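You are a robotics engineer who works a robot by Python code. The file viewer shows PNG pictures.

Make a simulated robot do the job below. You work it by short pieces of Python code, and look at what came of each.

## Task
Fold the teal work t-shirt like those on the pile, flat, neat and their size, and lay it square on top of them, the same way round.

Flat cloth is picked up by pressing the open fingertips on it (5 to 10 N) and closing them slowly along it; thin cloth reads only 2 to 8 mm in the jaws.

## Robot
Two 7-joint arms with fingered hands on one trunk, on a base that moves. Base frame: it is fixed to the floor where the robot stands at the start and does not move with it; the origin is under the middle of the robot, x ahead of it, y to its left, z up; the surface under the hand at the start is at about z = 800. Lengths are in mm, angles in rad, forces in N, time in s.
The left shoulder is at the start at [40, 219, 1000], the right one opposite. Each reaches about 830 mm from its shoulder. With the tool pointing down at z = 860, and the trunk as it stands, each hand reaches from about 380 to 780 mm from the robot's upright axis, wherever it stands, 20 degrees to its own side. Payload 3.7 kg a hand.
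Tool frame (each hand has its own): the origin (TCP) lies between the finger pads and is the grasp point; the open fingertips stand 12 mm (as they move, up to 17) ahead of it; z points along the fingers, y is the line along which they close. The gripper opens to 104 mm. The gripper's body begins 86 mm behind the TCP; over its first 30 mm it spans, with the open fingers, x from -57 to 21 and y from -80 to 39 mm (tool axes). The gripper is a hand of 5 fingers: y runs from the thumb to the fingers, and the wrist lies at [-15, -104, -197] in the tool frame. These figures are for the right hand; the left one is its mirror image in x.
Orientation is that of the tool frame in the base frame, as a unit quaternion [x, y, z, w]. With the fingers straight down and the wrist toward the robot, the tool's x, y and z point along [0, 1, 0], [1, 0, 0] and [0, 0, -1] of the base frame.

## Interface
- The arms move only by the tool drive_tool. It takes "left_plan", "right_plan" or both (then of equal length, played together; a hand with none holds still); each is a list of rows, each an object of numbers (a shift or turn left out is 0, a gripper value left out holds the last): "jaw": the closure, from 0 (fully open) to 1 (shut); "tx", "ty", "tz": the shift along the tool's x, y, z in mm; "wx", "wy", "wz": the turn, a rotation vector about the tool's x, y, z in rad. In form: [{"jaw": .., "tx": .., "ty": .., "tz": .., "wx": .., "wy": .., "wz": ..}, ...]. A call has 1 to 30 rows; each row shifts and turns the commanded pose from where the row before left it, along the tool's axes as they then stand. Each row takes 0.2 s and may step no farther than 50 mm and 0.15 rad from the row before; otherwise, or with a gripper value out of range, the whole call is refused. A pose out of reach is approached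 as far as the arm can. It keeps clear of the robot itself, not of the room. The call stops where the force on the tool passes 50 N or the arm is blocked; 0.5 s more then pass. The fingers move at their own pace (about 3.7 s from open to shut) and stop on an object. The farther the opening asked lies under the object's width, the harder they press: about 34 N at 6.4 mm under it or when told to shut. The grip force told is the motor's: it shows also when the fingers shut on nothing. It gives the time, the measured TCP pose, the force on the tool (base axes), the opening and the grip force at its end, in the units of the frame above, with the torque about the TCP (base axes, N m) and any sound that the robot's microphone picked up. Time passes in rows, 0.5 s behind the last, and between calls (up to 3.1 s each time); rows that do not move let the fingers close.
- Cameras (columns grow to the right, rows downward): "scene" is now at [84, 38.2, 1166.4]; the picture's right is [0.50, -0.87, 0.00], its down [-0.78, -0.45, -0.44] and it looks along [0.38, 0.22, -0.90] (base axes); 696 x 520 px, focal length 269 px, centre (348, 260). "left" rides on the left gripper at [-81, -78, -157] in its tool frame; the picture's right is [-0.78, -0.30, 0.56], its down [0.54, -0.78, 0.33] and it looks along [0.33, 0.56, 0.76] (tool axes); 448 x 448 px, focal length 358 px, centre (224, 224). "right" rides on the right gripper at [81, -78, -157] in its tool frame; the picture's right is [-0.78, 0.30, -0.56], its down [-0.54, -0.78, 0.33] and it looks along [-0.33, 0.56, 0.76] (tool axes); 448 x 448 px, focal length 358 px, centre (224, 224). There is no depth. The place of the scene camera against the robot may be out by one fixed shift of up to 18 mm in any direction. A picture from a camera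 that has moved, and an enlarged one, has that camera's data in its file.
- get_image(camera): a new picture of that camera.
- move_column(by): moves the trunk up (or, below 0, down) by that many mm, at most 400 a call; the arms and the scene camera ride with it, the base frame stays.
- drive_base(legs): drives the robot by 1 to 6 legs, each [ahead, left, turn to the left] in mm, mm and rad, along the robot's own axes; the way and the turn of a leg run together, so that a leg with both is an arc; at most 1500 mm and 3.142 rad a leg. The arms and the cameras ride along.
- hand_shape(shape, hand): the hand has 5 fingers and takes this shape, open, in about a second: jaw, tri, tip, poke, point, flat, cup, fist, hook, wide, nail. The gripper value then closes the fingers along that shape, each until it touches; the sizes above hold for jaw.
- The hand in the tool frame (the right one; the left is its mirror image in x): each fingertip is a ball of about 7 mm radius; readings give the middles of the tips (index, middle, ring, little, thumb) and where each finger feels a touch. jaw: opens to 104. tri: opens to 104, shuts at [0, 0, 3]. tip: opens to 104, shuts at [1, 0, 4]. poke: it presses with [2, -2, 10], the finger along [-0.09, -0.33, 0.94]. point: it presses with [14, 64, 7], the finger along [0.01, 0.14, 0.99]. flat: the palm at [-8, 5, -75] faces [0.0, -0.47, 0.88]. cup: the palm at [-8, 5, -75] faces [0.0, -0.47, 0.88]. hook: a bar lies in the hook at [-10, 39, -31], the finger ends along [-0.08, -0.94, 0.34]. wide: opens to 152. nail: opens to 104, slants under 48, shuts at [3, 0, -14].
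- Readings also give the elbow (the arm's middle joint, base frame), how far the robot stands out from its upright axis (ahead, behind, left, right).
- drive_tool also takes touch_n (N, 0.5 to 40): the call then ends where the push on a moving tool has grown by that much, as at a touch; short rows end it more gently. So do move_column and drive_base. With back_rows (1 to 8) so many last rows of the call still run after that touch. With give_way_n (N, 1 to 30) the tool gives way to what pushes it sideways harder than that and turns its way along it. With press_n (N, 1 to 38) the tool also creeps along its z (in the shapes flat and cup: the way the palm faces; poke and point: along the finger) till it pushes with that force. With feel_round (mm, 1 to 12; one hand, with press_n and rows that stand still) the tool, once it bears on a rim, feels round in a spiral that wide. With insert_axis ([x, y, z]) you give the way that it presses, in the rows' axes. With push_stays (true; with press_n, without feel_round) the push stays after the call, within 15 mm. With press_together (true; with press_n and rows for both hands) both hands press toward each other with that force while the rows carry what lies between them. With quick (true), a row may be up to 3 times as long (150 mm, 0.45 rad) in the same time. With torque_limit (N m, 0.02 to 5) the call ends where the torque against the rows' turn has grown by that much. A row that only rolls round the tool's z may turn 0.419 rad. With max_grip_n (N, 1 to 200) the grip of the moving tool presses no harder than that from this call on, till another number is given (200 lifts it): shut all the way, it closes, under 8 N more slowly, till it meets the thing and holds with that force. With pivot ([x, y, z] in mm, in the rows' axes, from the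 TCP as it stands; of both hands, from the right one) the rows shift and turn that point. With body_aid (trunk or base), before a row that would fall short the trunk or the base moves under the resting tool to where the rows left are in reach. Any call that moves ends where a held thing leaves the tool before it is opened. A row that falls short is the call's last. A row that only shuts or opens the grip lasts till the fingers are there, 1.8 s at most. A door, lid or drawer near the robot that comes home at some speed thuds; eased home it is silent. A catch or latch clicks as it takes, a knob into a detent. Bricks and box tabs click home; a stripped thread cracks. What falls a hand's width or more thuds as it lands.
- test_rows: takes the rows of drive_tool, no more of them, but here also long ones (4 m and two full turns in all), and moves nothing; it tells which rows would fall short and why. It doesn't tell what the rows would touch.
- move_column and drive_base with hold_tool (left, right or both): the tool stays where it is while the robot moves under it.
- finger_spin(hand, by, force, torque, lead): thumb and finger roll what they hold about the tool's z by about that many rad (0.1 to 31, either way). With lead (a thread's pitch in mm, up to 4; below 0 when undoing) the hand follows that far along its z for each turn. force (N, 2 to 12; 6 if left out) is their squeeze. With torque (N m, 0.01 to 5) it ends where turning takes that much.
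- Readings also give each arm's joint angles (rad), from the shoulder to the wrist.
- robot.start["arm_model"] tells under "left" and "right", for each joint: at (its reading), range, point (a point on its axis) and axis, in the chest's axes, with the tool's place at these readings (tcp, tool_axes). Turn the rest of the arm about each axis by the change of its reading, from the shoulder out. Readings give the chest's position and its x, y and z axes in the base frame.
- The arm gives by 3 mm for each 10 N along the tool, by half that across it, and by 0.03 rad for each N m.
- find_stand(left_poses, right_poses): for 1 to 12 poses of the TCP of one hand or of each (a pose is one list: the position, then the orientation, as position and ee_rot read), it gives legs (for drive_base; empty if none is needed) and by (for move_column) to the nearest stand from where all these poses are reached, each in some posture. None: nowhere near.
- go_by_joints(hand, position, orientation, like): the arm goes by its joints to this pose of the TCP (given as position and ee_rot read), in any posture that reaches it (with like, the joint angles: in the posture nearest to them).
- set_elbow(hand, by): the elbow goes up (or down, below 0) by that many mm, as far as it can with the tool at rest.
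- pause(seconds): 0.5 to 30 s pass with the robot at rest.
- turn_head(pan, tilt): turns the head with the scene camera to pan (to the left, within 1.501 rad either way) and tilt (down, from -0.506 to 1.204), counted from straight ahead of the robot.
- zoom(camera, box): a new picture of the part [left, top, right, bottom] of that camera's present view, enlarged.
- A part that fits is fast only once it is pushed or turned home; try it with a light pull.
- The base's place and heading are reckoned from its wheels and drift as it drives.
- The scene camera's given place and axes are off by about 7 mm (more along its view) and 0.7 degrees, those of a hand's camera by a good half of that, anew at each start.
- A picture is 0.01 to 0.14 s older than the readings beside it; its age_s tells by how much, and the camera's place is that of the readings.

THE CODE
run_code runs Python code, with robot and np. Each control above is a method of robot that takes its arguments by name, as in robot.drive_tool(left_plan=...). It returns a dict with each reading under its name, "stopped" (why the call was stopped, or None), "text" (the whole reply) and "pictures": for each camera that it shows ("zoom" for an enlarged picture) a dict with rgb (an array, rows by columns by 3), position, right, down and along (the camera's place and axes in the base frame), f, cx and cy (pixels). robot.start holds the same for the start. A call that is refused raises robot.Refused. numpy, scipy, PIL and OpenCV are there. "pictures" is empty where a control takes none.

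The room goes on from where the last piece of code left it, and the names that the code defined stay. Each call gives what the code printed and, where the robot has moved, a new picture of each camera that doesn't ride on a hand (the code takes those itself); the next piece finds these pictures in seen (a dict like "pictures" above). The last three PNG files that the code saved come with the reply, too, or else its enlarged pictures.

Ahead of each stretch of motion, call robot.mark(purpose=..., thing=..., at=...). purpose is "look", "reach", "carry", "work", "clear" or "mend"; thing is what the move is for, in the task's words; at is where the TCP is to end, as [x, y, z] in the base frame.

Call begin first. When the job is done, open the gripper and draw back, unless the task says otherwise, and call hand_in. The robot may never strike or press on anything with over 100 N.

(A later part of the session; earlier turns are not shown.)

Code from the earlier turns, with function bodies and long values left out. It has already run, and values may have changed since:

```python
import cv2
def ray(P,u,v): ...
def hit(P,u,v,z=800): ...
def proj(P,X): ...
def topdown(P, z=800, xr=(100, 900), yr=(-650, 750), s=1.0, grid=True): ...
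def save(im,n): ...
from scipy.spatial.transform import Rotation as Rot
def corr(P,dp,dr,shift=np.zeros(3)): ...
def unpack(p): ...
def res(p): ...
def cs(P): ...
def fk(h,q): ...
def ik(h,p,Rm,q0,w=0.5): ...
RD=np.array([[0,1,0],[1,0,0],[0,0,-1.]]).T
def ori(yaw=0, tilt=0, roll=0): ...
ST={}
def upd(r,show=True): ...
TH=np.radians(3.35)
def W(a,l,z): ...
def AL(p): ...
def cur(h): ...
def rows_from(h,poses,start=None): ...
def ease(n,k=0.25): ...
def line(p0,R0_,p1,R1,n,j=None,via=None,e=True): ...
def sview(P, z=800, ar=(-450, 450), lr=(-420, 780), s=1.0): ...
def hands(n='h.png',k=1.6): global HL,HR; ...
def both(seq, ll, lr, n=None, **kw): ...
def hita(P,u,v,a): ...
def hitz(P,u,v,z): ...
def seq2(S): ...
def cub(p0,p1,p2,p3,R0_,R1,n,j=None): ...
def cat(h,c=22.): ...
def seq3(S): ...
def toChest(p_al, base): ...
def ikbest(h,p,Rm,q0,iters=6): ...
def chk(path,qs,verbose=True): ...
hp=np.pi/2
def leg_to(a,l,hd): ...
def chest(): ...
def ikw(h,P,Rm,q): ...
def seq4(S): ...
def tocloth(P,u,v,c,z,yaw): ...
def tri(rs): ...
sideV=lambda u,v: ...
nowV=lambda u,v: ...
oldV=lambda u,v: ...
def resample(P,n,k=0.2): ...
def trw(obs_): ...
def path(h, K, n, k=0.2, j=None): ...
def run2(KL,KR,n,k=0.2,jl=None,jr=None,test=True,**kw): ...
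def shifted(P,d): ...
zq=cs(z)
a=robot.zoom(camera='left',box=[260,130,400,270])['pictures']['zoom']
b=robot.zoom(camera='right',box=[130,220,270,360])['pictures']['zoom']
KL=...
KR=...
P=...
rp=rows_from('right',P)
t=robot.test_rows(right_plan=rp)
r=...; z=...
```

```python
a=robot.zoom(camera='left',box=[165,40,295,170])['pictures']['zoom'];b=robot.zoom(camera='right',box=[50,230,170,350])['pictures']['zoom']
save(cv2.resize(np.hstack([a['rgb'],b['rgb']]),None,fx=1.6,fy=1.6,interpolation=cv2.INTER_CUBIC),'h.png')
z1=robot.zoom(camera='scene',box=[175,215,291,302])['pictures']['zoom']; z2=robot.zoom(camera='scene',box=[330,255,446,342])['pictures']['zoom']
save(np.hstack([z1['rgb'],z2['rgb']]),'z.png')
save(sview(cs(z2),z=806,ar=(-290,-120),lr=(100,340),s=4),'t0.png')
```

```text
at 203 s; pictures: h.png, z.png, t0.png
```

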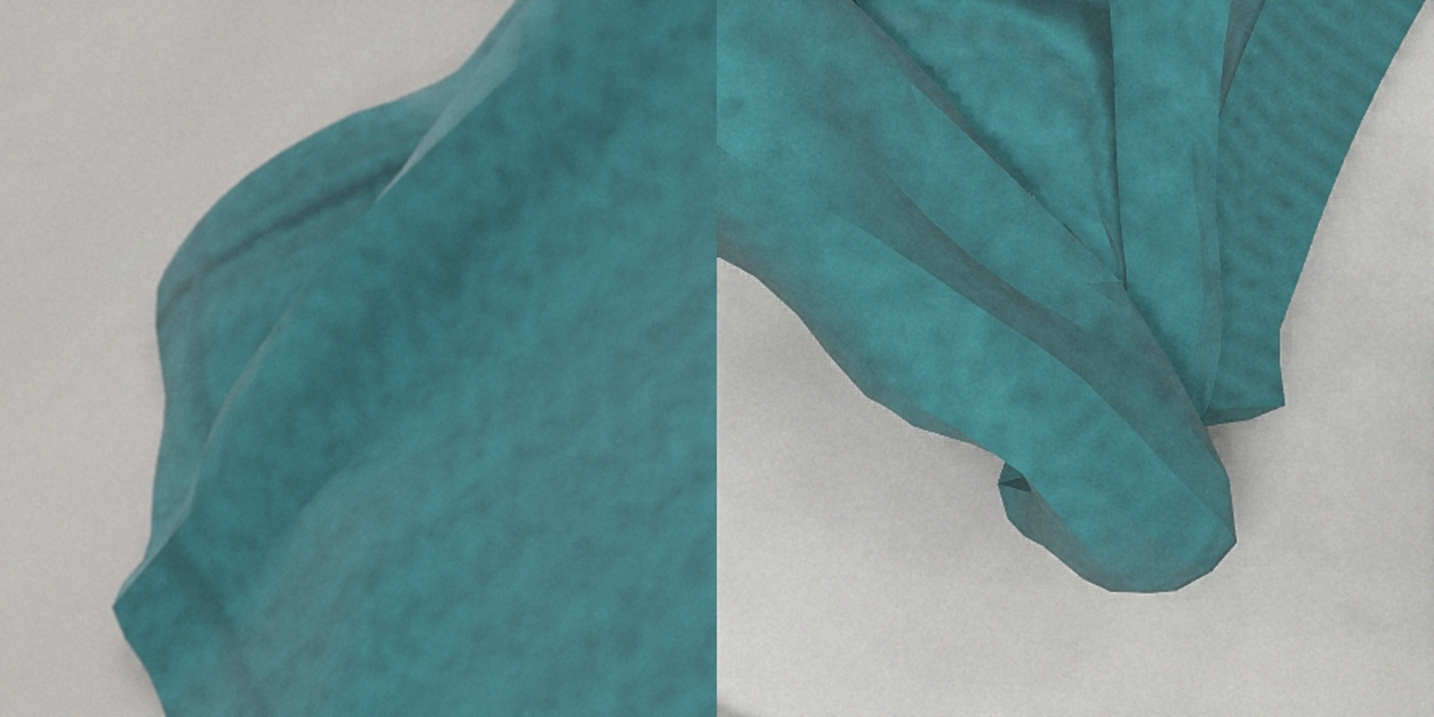

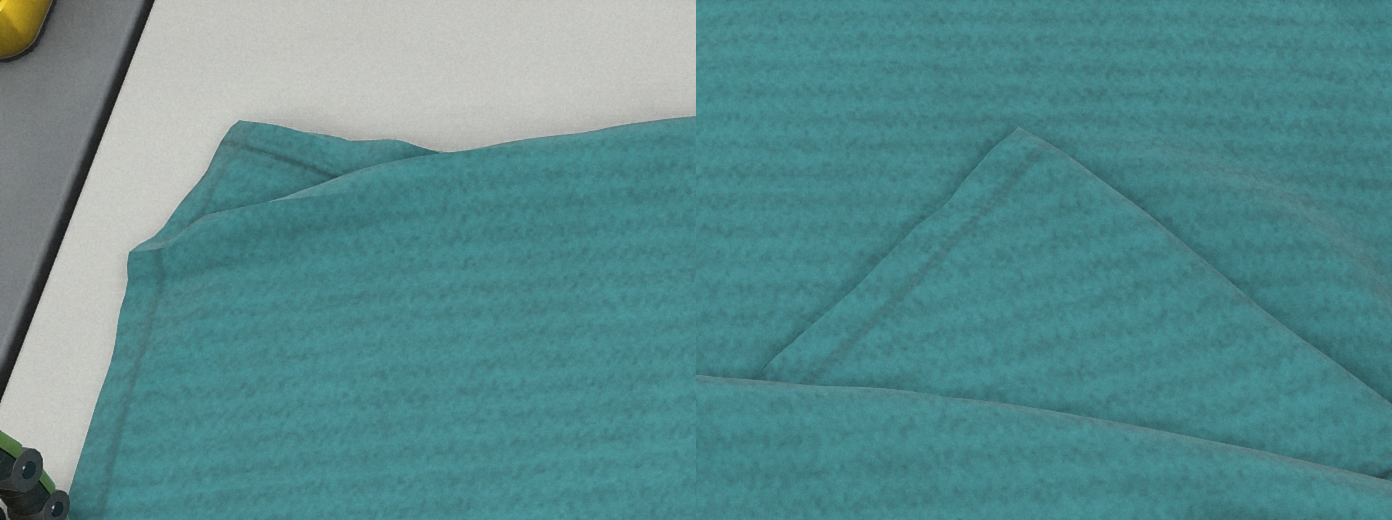

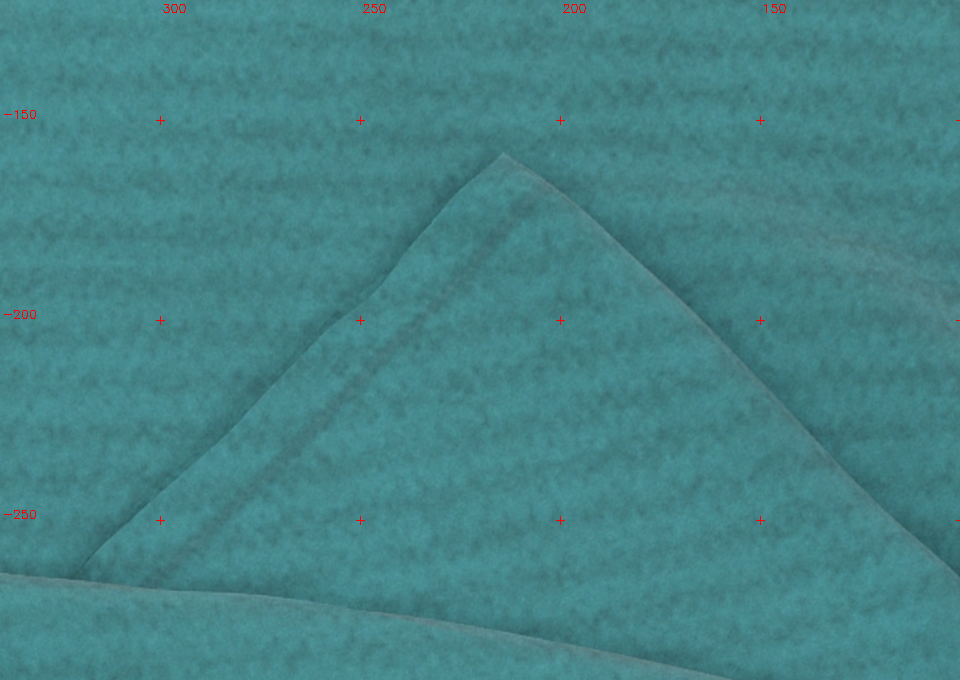

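```python
robot.mark(purpose='mend',thing='teal t-shirt, take the near sleeve tip to refold that side',at=W(-197,214,814).tolist())
RT=ori(TH+hp)
rp=rows_from('right',line(*cur('right'),W(-197,214,828),RT,17,0.6,via=W(-215,170,900)))
t=robot.test_rows(right_plan=rp); print(t['text'])
if 'every row is in reach' in t['text']:
    r=upd(robot.drive_tool(right_plan=rp))
    def marks(h,P,zz,ar,lr,s=5):
        im=sview(P,z=zz,ar=ar,lr=lr,s=s); p,R=cur(h)
        for f in ST[h+'_fingertips']:
            A_=AL(p+R@np.array(f)); cv2.circle(im,(int((lr[1]-A_[1])*s),int((ar[1]-A_[0])*s)),int(7*s),(255,255,0),1)
        return im
    hands()
    print(r['right_fingertips'])
    save(marks('right',HR,805,(-260,-130),(140,290)),'t0.png')
```

```text
every row is in reach
right fingertips at the last pose, as now bent (base frame): [[284.0, 50.0, 823.0], [301.0, 51.0, 823.0], [317.0, 53.0, 827.0], [332.0, 55.0, 839.0], [293.0, -4.0, 825.0]]
t 207.2 stopped None base [-99.7, 97.8, 0.048] chest z 1198.8
  left [211.4, 489.9, 827.9] yaw/roll/tilt [0.06  0.003 0.099] F [-0.6, -0.6, 0.5] w 1.0 g 34.1 q [1.805, 1.735, -2.56, 2.251, 0.129, -0.613, 1.333]
  right [291.5, 24.3, 827.4] yaw/roll/tilt [ 1.623 -0.002 -0.004] F [-0.1, -0.5, -0.1] w 40.0 g 0.1 q [0.723, 0.744, -1.044, 1.85, 1.388, -1.119, -0.733]
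  extra {"right joints allow a turn about the tool's z of": [2.443, -2.793]}
[[6.3, 27.9, 4.3], [-10.9, 28.7, 3.8], [-26.6, 28.0, -0.2], [-42.3, 30.2, -11.9], [0.6, -29.1, 3.0]]
at 207 s; pictures: scene, h.png, t0.png
```

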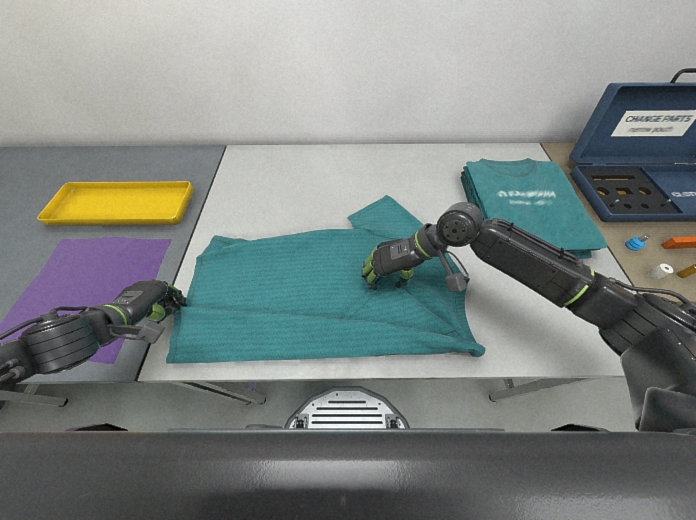

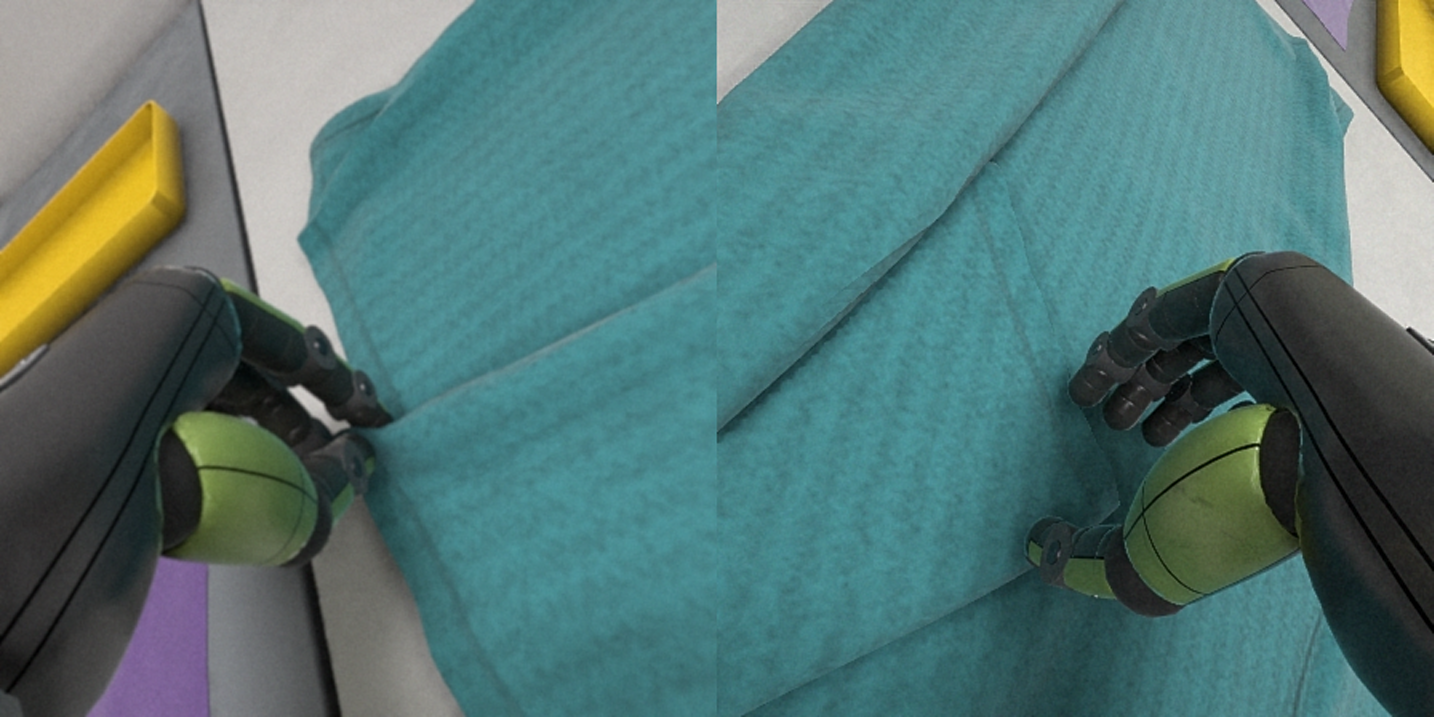

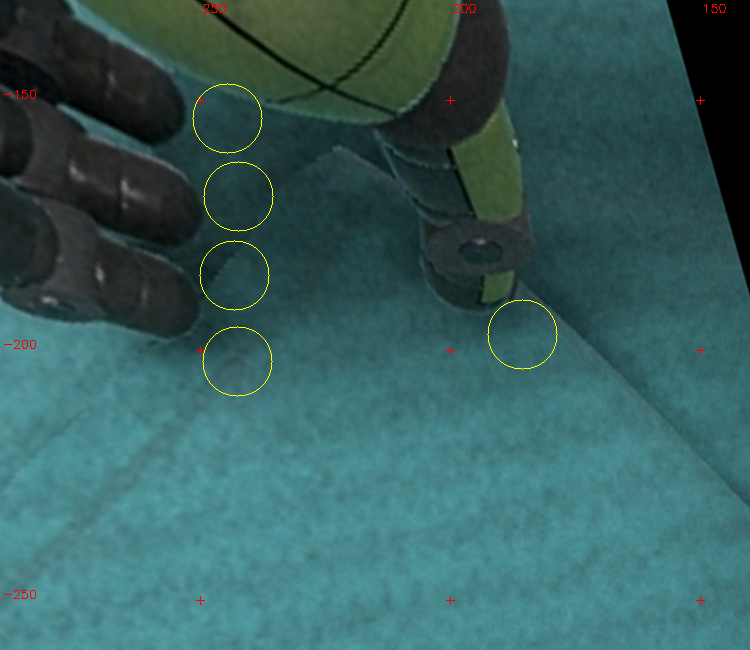

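```python
P=robot.get_image(camera='scene')['pictures']['scene']
from PIL import Image
Image.fromarray(P['rgb']).resize((1392,1040),Image.LANCZOS).save('s.png')
hands()
print(ST.keys())
```

```text
dict_keys(['stopped', 'time', 'left_position', 'left_ee_rot', 'left_wrist_force', 'left_torque', 'left_grip_width', 'left_gripper_force', 'left_shape', 'left_fingertips', 'left_joint angles', 'left_elbow', 'right_position', 'right_ee_rot', 'right_wrist_force', 'right_torque', 'right_grip_width', 'right_gripper_force', 'right_shape', 'right_fingertips', 'right_joint angles', 'right_elbow', 'trunk travel left (down, up)', 'robot x, y, heading', 'stands out', 'chest position', 'chest axes', 'head pan, tilt', "left joints allow a turn about the tool's z of", "right joints allow a turn about the tool's z of", 'stopped in row 7 (left hand)', 'left_mean force', 'right_mean force', 'left hand out of reach, approached as far as the arm can', 'right hand out of reach, approached as far as the arm can', 'stopped in row 4 (right hand)', 'stopped in row 5 (right hand)', 'stopped in row 9 (left hand)', 'stopped in row 12 (right hand)', 'stopped in row 6 (left hand)', 'left_touch'])
at 207 s; pictures: s.png, h.png
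```

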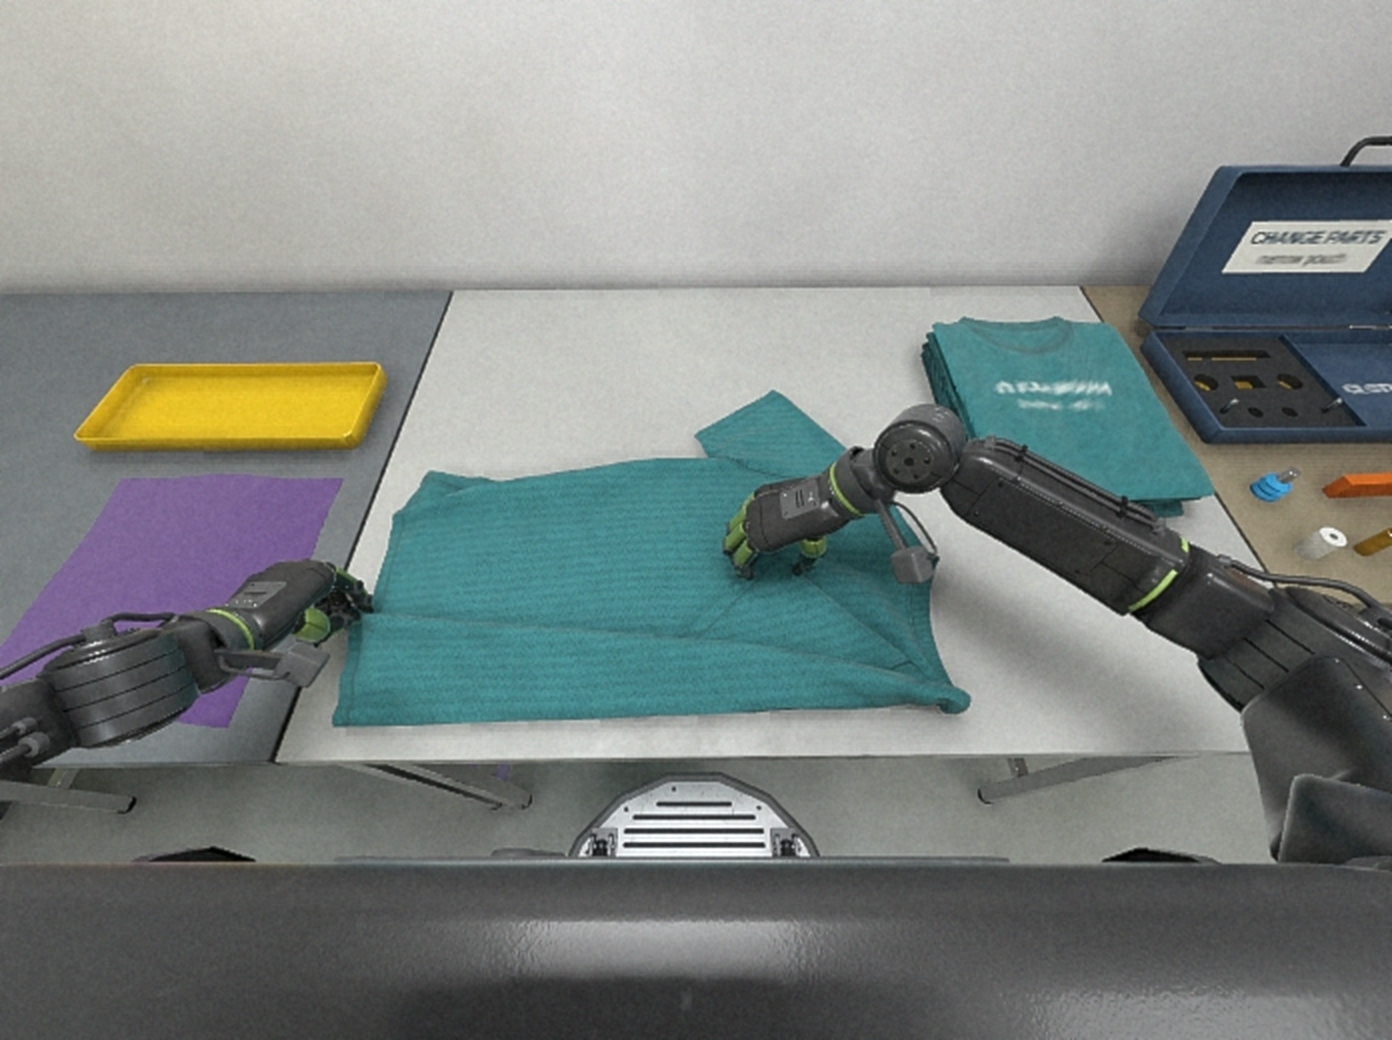

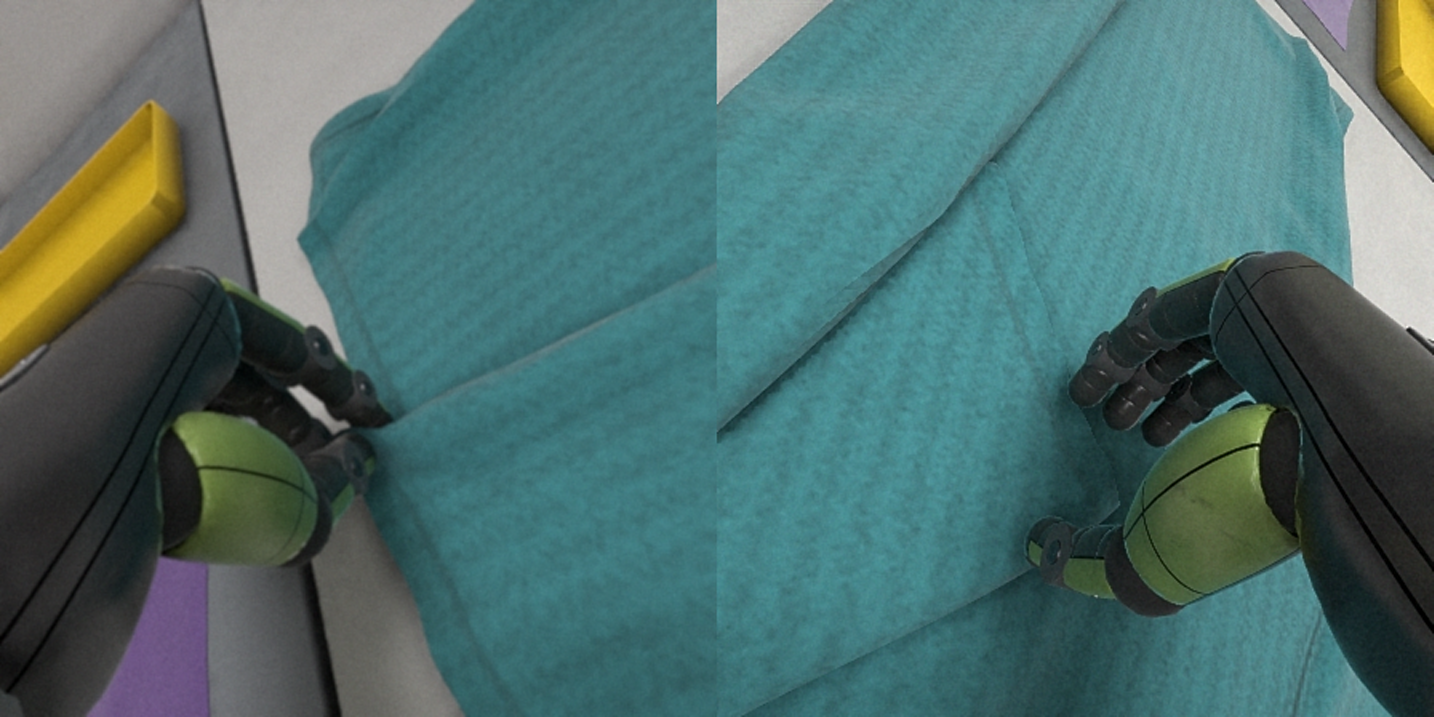

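```python
P=robot.get_image(camera='scene')['pictures']['scene']
save(sview(cs(P),z=806,ar=(-420,300),lr=(-380,760),s=1.2),'a.png')
Z=robot.zoom(camera='scene',box=[340,260,500,380])['pictures']['zoom']
save(cv2.resize(Z['rgb'],None,fx=1.6,fy=1.6,interpolation=cv2.INTER_CUBIC),'z.png')
save(marks('right',HR,812,(-300,-100),(100,320),4),'m.png')
print(cur('left')[0],AL(cur('left')[0]),AL(cur('right')[0]),ST['right_fingertips'],ST['right_grip_width'])
```

```text
[211.4 489.9 827.9] [-248.855  684.011] [-196.099  214.526] [[6.3, 27.9, 4.3], [-10.9, 28.7, 3.8], [-26.6, 28.0, -0.2], [-42.3, 30.2, -11.9], [0.6, -29.1, 3.0]] 40.0
at 207 s; pictures: a.png, z.png, m.png
```

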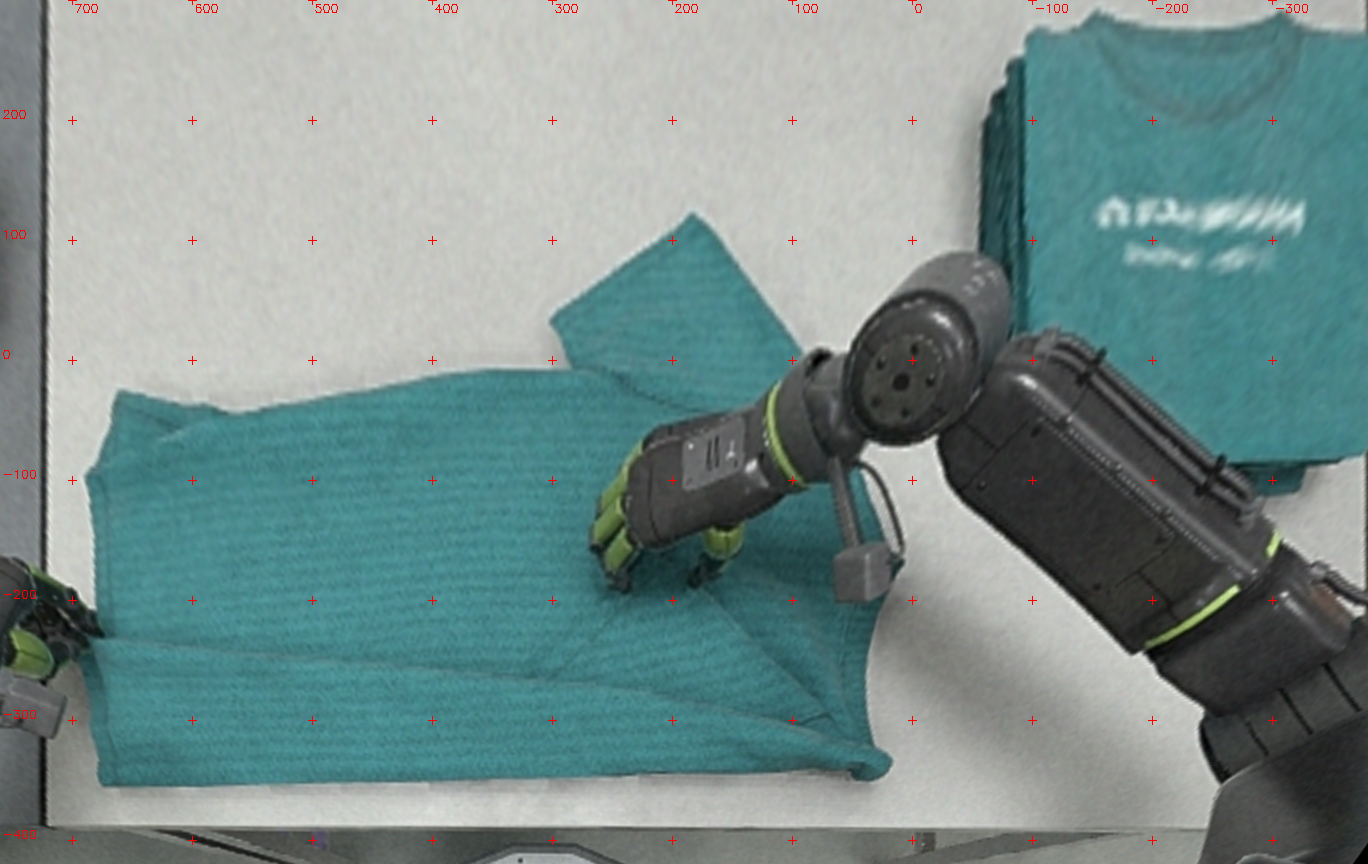

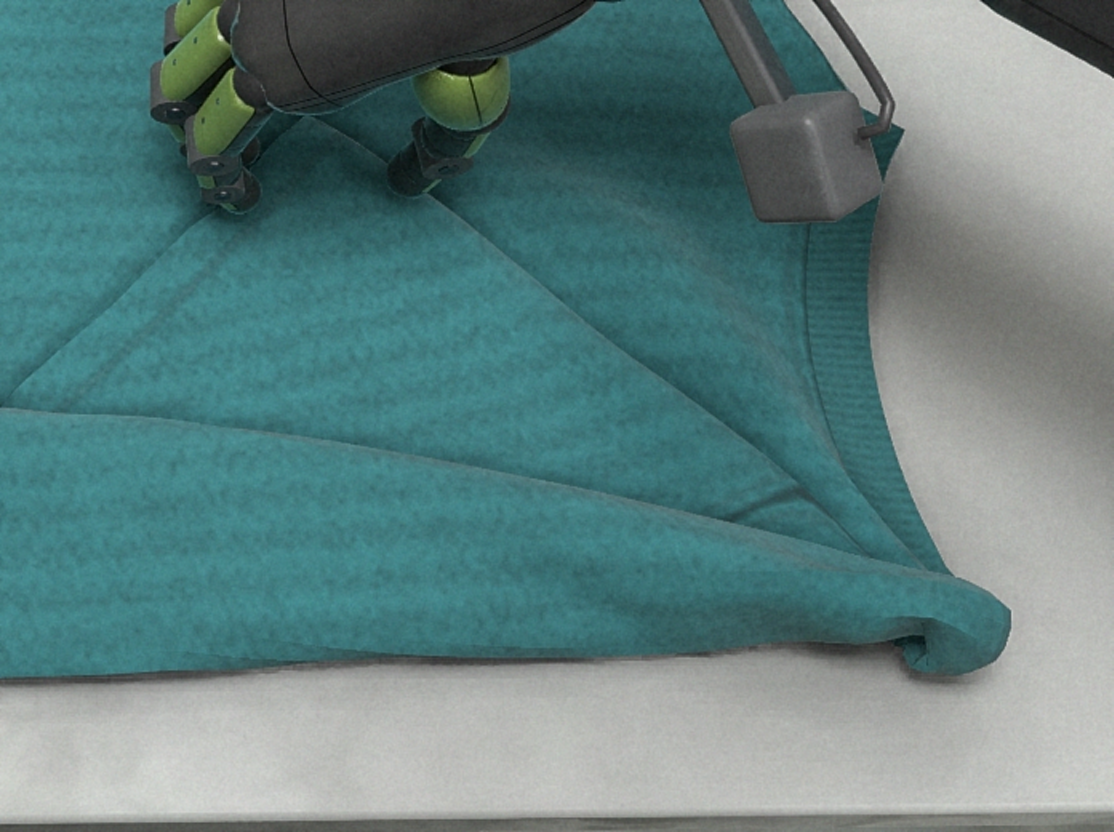

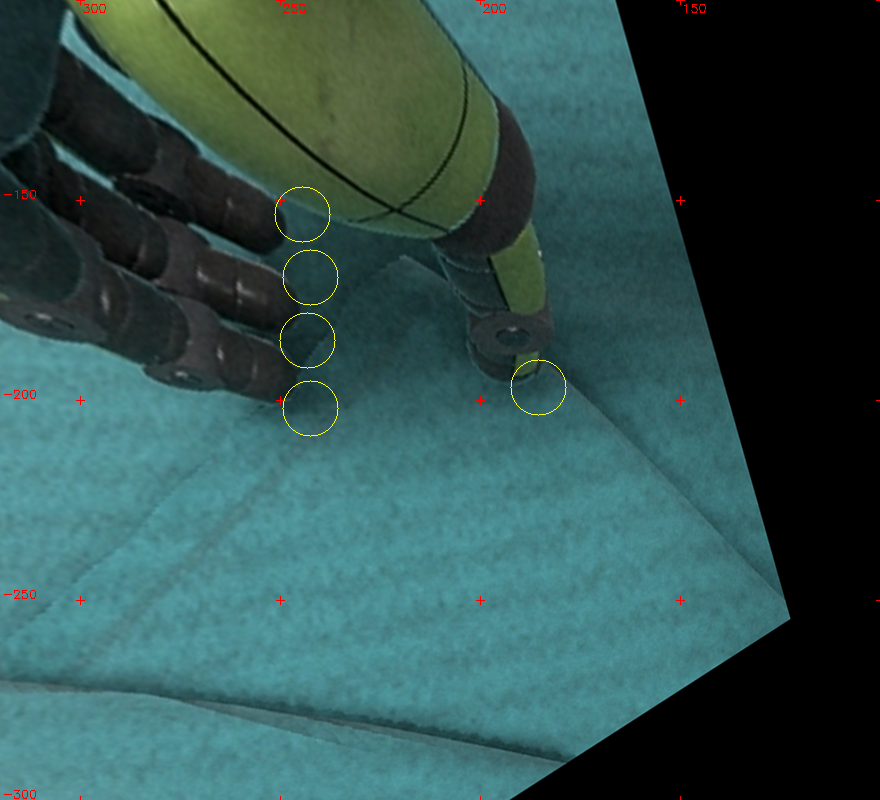

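```python
robot.mark(purpose='reach',thing='sleeve tip of the teal t-shirt',at=[float(x) for x in W(-209,213,814)])
p,R=cur('right'); print(Rot.from_matrix(R@RD.T).as_euler('ZXY'))
Rt=ori(TH+hp,0.0)
pl=line(p,R,W(-209,213,821),Rt,3,0.6)
pl+=[(W(-209,213,821-1.5*i),Rt,0.6) for i in range(1,9)]
r=upd(robot.drive_tool(right_plan=rows_from('right',pl),touch_n=1.5))
print(AL(cur('right')[0]),r.get('right_touch'))
hands()
```

```text
[ 1.623 -0.002  0.004]
t 209.8 stopped stopped in row 10 (right hand): the force on the tool changed by as much as was asked; the commanded pose now lies on the row's line, as far along as the tool got base [-99.7, 97.8, 0.048] chest z 1198.8
  left [211.4, 489.8, 827.9] yaw/roll/tilt [0.06  0.003 0.099] F [-0.5, -0.4, 0.6] w 1.0 g 33.7 q [1.805, 1.735, -2.56, 2.251, 0.129, -0.613, 1.333]
  right [278.4, 20.9, 813.9] yaw/roll/tilt [ 1.631 -0.     0.002] F [0.5, -0.5, 0.8] w 42.7 g 0.1 q [0.679, 0.764, -1.051, 1.869, 1.375, -1.084, -0.754]
  extra {"right joints allow a turn about the tool's z of": [2.618, -2.967], 'stopped in row 10 (right hand)': "the force on the tool changed by as much as was asked; the commanded pose now lies on the row's line, as far along as the tool got"}
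[-209.376  211.897] None
at 210 s; pictures: scene, h.png
```

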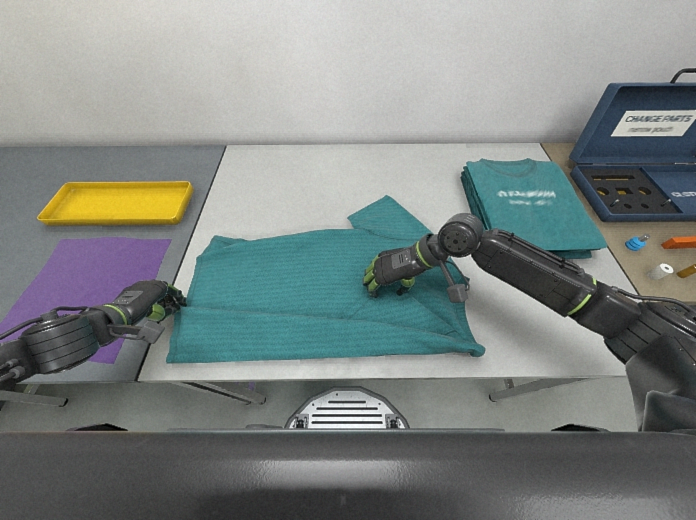

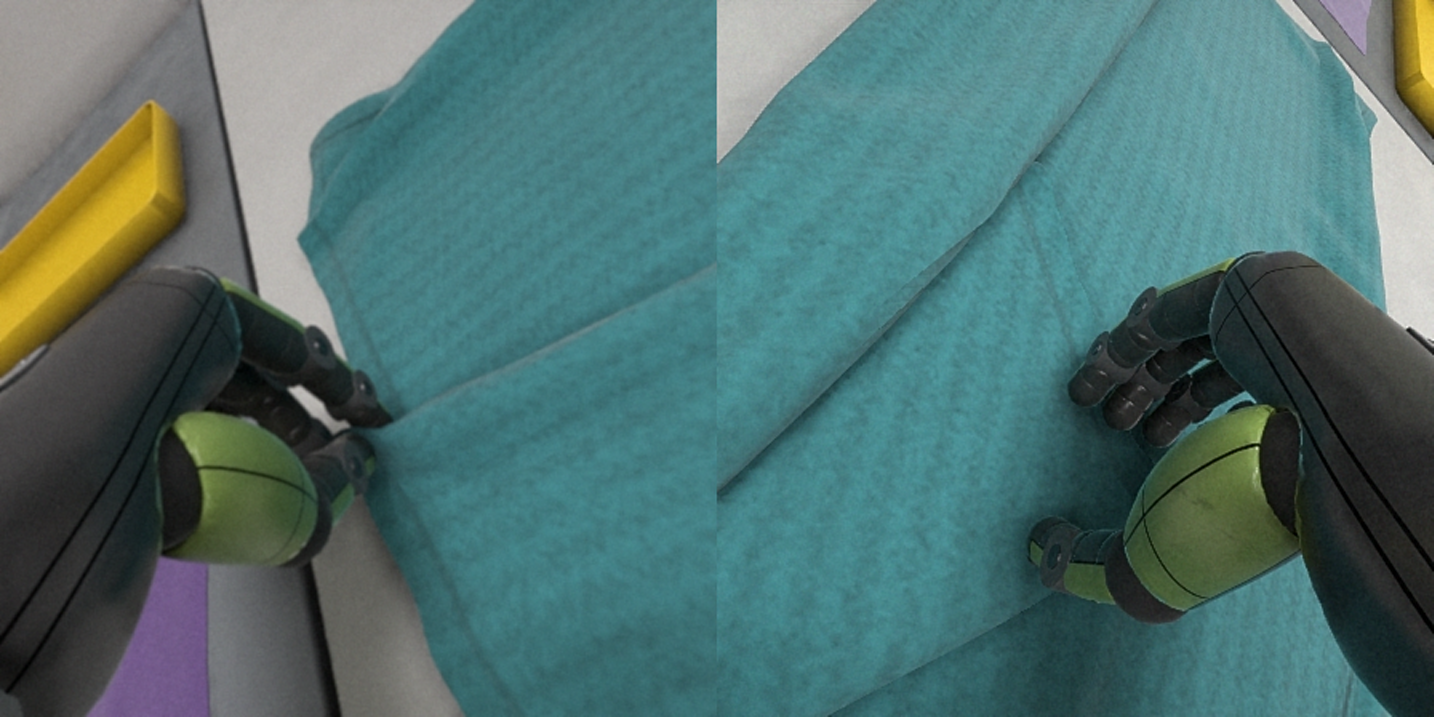

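```python
p,R=cur('right')
rows=[dict(jaw=float(j),tz=-0.15) for j in np.linspace(0.64,1.0,10)]+[dict(jaw=1.0)]*3
r=upd(robot.drive_tool(right_plan=rows))
p,R=cur('right')
r=upd(robot.drive_tool(right_plan=rows_from('right',line(p,R,p+np.array([-5,0,45]),R,5,1.0))))
print(r.get('right_touch'))
hands()
Z=robot.zoom(camera='scene',box=[320,220,500,380])['pictures']['zoom']
save(cv2.resize(Z['rgb'],None,fx=1.6,fy=1.6,interpolation=cv2.INTER_CUBIC),'z.png')
```

```text
t 213.7 stopped None base [-99.7, 97.8, 0.048] chest z 1198.8
  left [211.3, 489.9, 828.0] yaw/roll/tilt [0.06  0.003 0.099] F [-0.5, -0.4, 0.6] w 1.0 g 33.8 q [1.805, 1.735, -2.56, 2.251, 0.129, -0.613, 1.333]
  right [278.1, 20.8, 814.9] yaw/roll/tilt [ 1.631 -0.     0.002] F [0.0, -0.2, 0.0] w 4.2 g 33.8 q [0.681, 0.766, -1.051, 1.871, 1.375, -1.086, -0.752]
  extra {'left_mean force': [-0.48, -0.42, 0.54], 'right_mean force': [0.22, -0.38, -0.18], "right joints allow a turn about the tool's z of": [2.618, -2.967]}
t 215.2 stopped None base [-99.7, 97.8, 0.048] chest z 1198.8
  left [211.4, 489.9, 827.9] yaw/roll/tilt [0.06  0.003 0.099] F [-0.4, -0.4, 0.6] w 1.0 g 33.6 q [1.805, 1.735, -2.56, 2.251, 0.129, -0.613, 1.333]
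  right [273.7, 21.1, 860.0] yaw/roll/tilt [ 1.631 -0.     0.002] F [-0.1, -0.3, -0.5] w 2.9 g 34.0 q [0.74, 0.794, -1.012, 1.97, 1.408, -1.157, -0.658]
  extra {"right joints allow a turn about the tool's z of": [1.92, -2.967]}
None
at 216 s; pictures: scene, h.png, z.png
```

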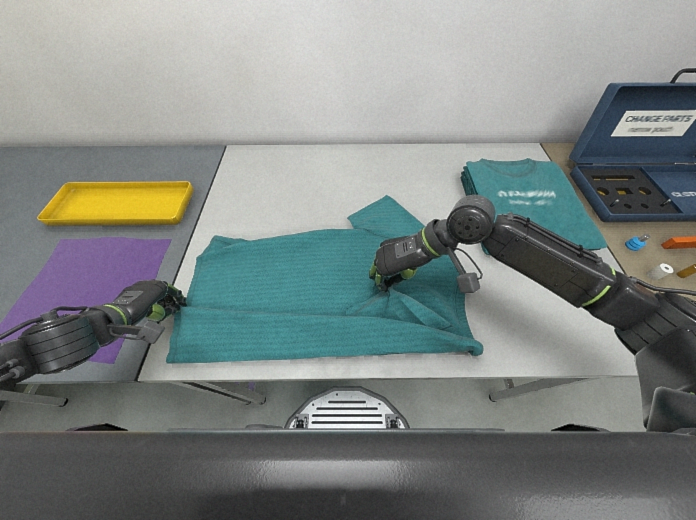

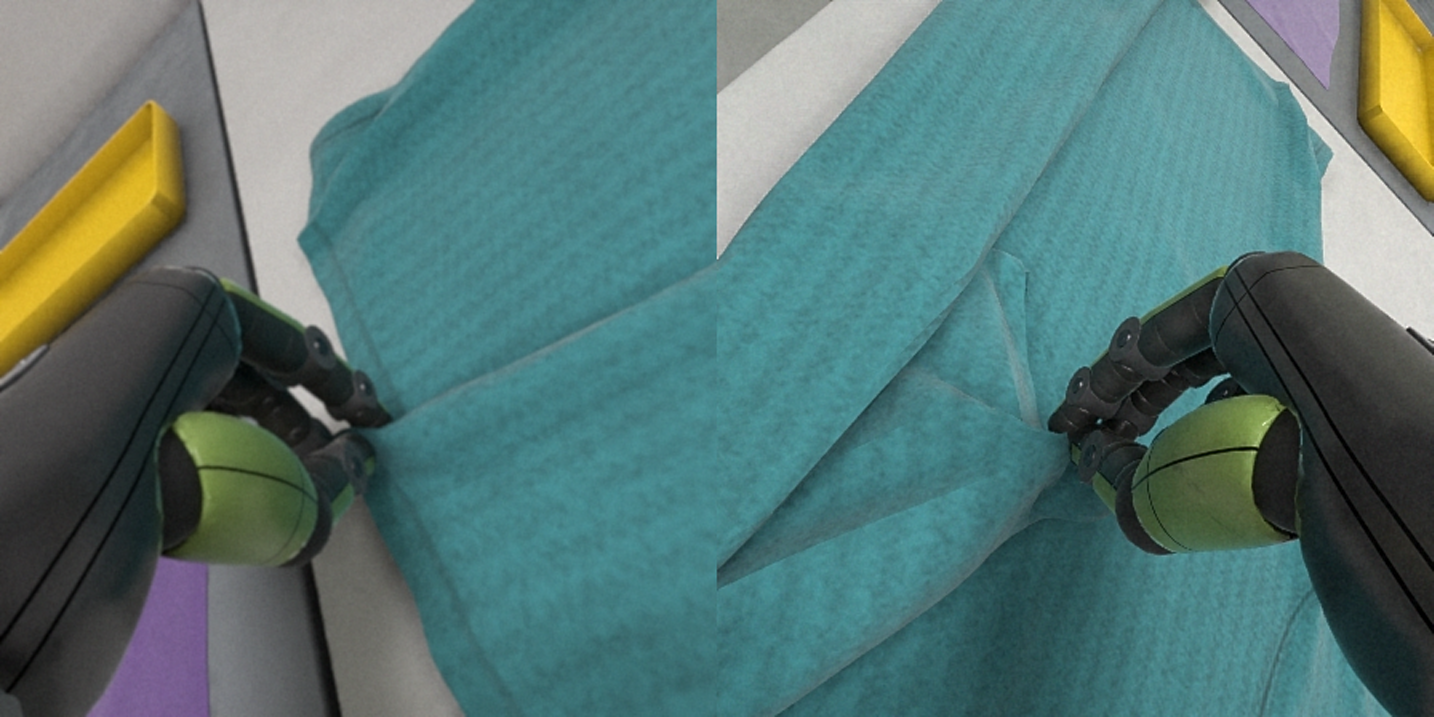

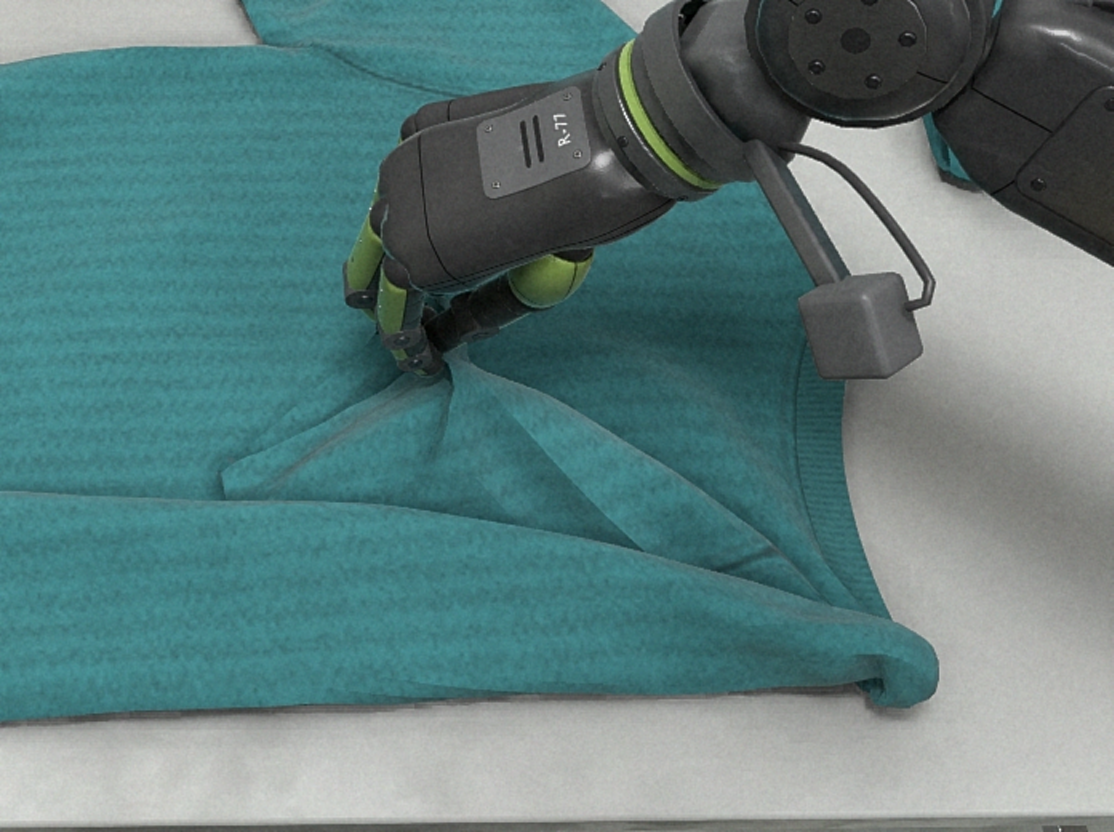

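```python
robot.mark(purpose='mend',thing='side flap of the teal t-shirt',at=[float(x) for x in W(-350,170,1000)])
r=run2([(-248,683,895,0,0.05)],[(-222,172,1000,hp,0.0)],7,jl=1.0,jr=1.0)
if r is not None:
    r=upd(robot.drive_base(legs=[[-125,0,0]]))
    print(AL(cur('left')[0]),AL(cur('right')[0]),AL(np.r_[ST['robot x, y, heading'][:2],0]))
    hands()
    Z=robot.zoom(camera='scene',box=[150,150,510,380])['pictures']['zoom']
    save(cv2.resize(Z['rgb'],None,fx=1.9,fy=1.9,interpolation=cv2.INTER_CUBIC),'z.png')
```

```text
t 218.6 stopped None base [-99.7, 97.8, 0.048] chest z 1198.5
  left [212.0, 488.4, 895.3] yaw/roll/tilt [ 0.061 -0.003  0.052] F [-0.4, -0.4, 0.5] w 1.0 g 33.5 q [1.63, 1.831, -2.107, 2.374, 0.625, -0.744, 0.948]
  right [268.3, -19.5, 999.7] yaw/roll/tilt [ 1.629  0.    -0.   ] F [0.1, 0.4, -0.7] w 2.7 g 34.6 q [0.962, 0.923, -0.826, 2.114, 1.705, -1.388, -0.527]
  extra {"left joints allow a turn about the tool's z of": [0.349, -1.92], "right joints allow a turn about the tool's z of": [1.222, -2.967]}
t 220.4 stopped None base [-217.8, 94.4, 0.052] chest z 1198.6
  left [85.9, 483.3, 895.5] yaw/roll/tilt [ 0.064 -0.003  0.055] F [-0.2, -0.3, 0.1] w 1.0 g 34.4 q [1.63, 1.833, -2.107, 2.374, 0.623, -0.744, 0.948]
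  right [143.0, -24.6, 1000.1] yaw/roll/tilt [ 1.631 -0.002 -0.   ] F [-0.1, 0.2, -0.4] w 2.7 g 34.0 q [0.962, 0.923, -0.827, 2.114, 1.705, -1.388, -0.527]
[-374.526  684.756] [-347.203  174.387] [-700.433  314.267]
at 222 s; pictures: scene, h.png, z.png
```

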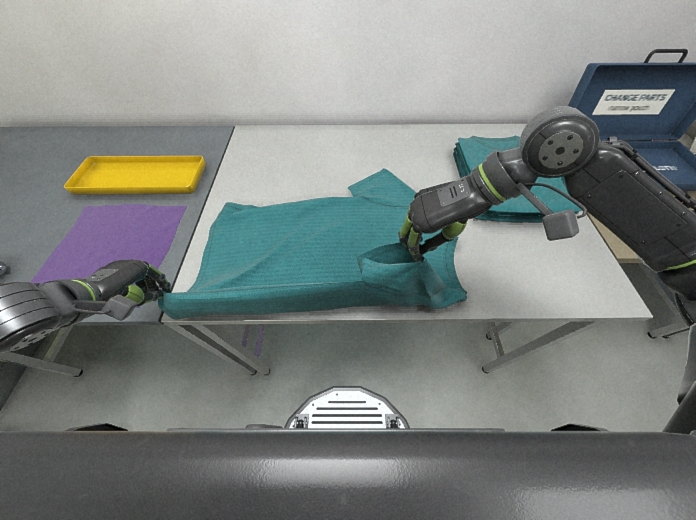

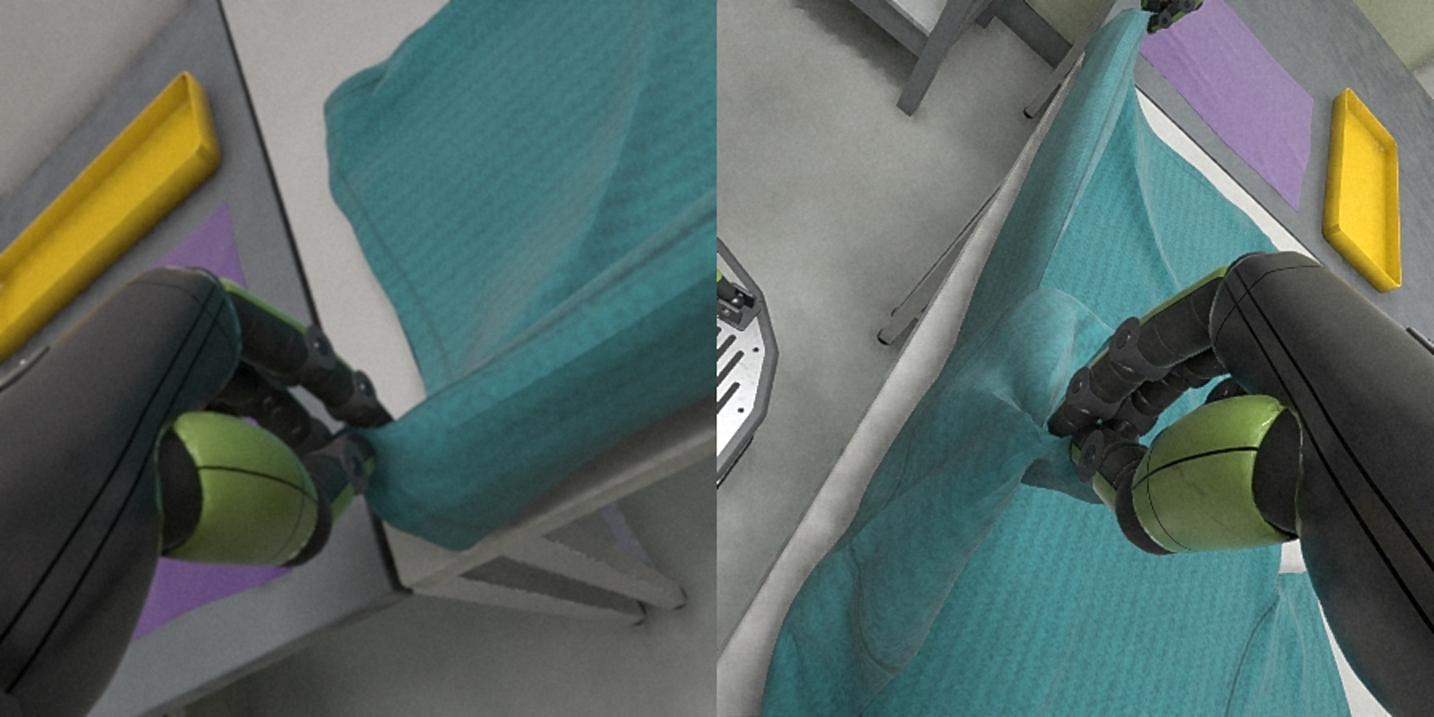

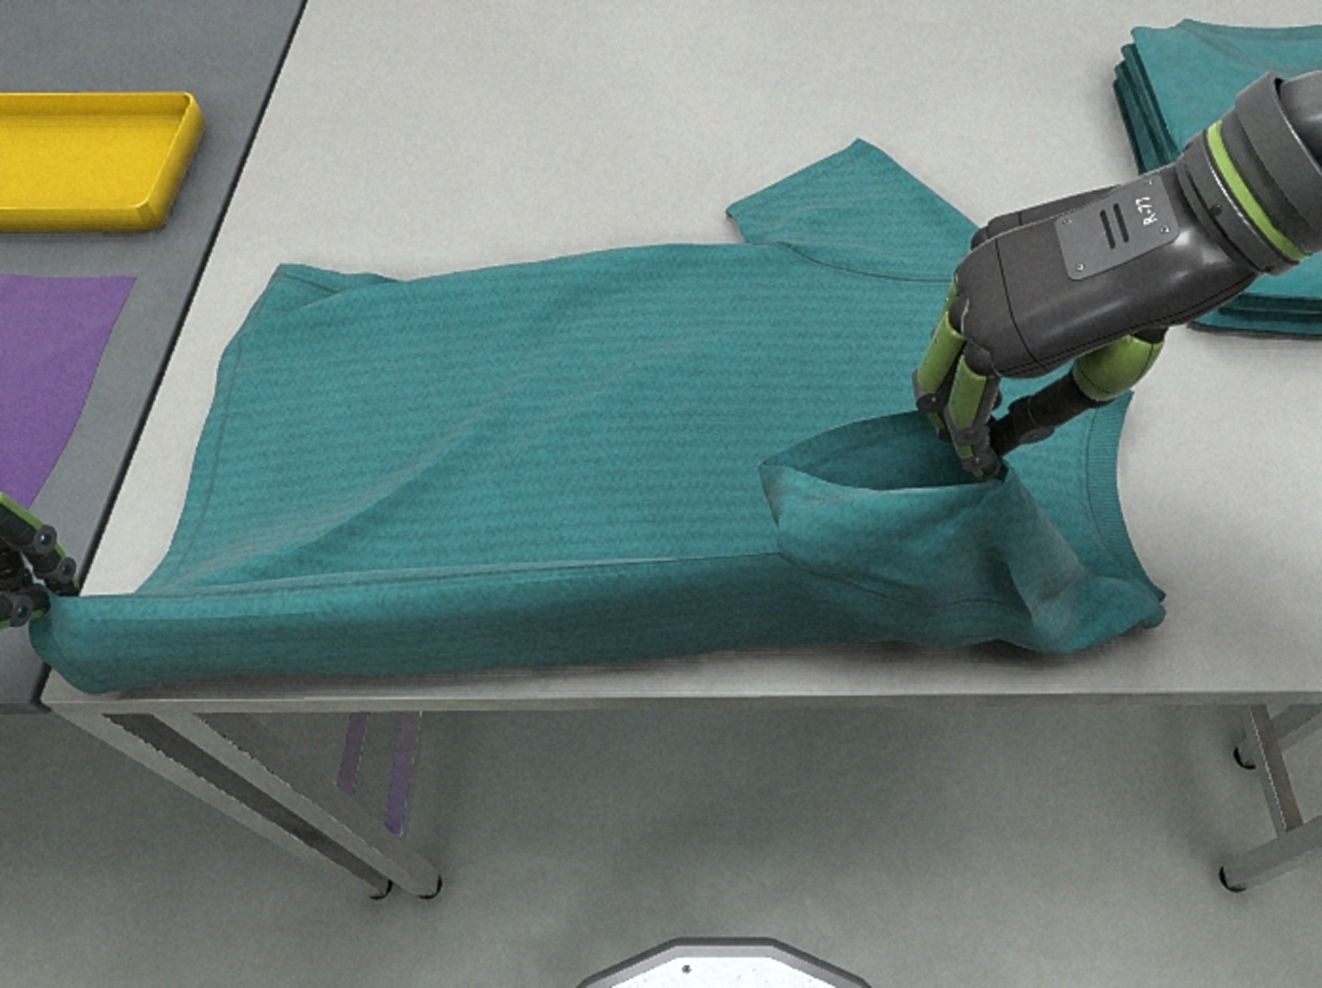

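```python
r=run2([(-372,680,915,0,0.0)],[(-372,172,1062,hp,0.0)],5,jl=1.0,jr=1.0)
if r is not None:
    hands()
    Z=robot.zoom(camera='scene',box=[150,150,510,380])['pictures']['zoom']
    save(cv2.resize(Z['rgb'],None,fx=1.9,fy=1.9,interpolation=cv2.INTER_CUBIC),'z.png')
    Z=robot.zoom(camera='scene',box=[390,240,510,330])['pictures']['zoom']
    save(cv2.resize(Z['rgb'],None,fx=1.5,fy=1.5,interpolation=cv2.INTER_CUBIC),'z2.png')
```

```text
t 223.1 stopped None base [-217.8, 94.4, 0.052] chest z 1198.4
  left [89.5, 478.7, 914.5] yaw/roll/tilt [ 0.057  0.    -0.003] F [-0.2, -0.5, 0.3] w 1.0 g 34.1 q [1.632, 1.808, -1.995, 2.388, 0.803, -0.85, 0.857]
  right [119.7, -28.6, 1061.6] yaw/roll/tilt [ 1.631  0.    -0.002] F [-0.2, 0.4, -1.0] w 2.7 g 34.2 q [1.086, 0.939, -0.749, 2.187, 1.836, -1.477, -0.391]
  extra {"left joints allow a turn about the tool's z of": [3.84, -1.92], "right joints allow a turn about the tool's z of": [0.873, -2.967]}
at 225 s; pictures: scene, h.png, z.png, z2.png
```

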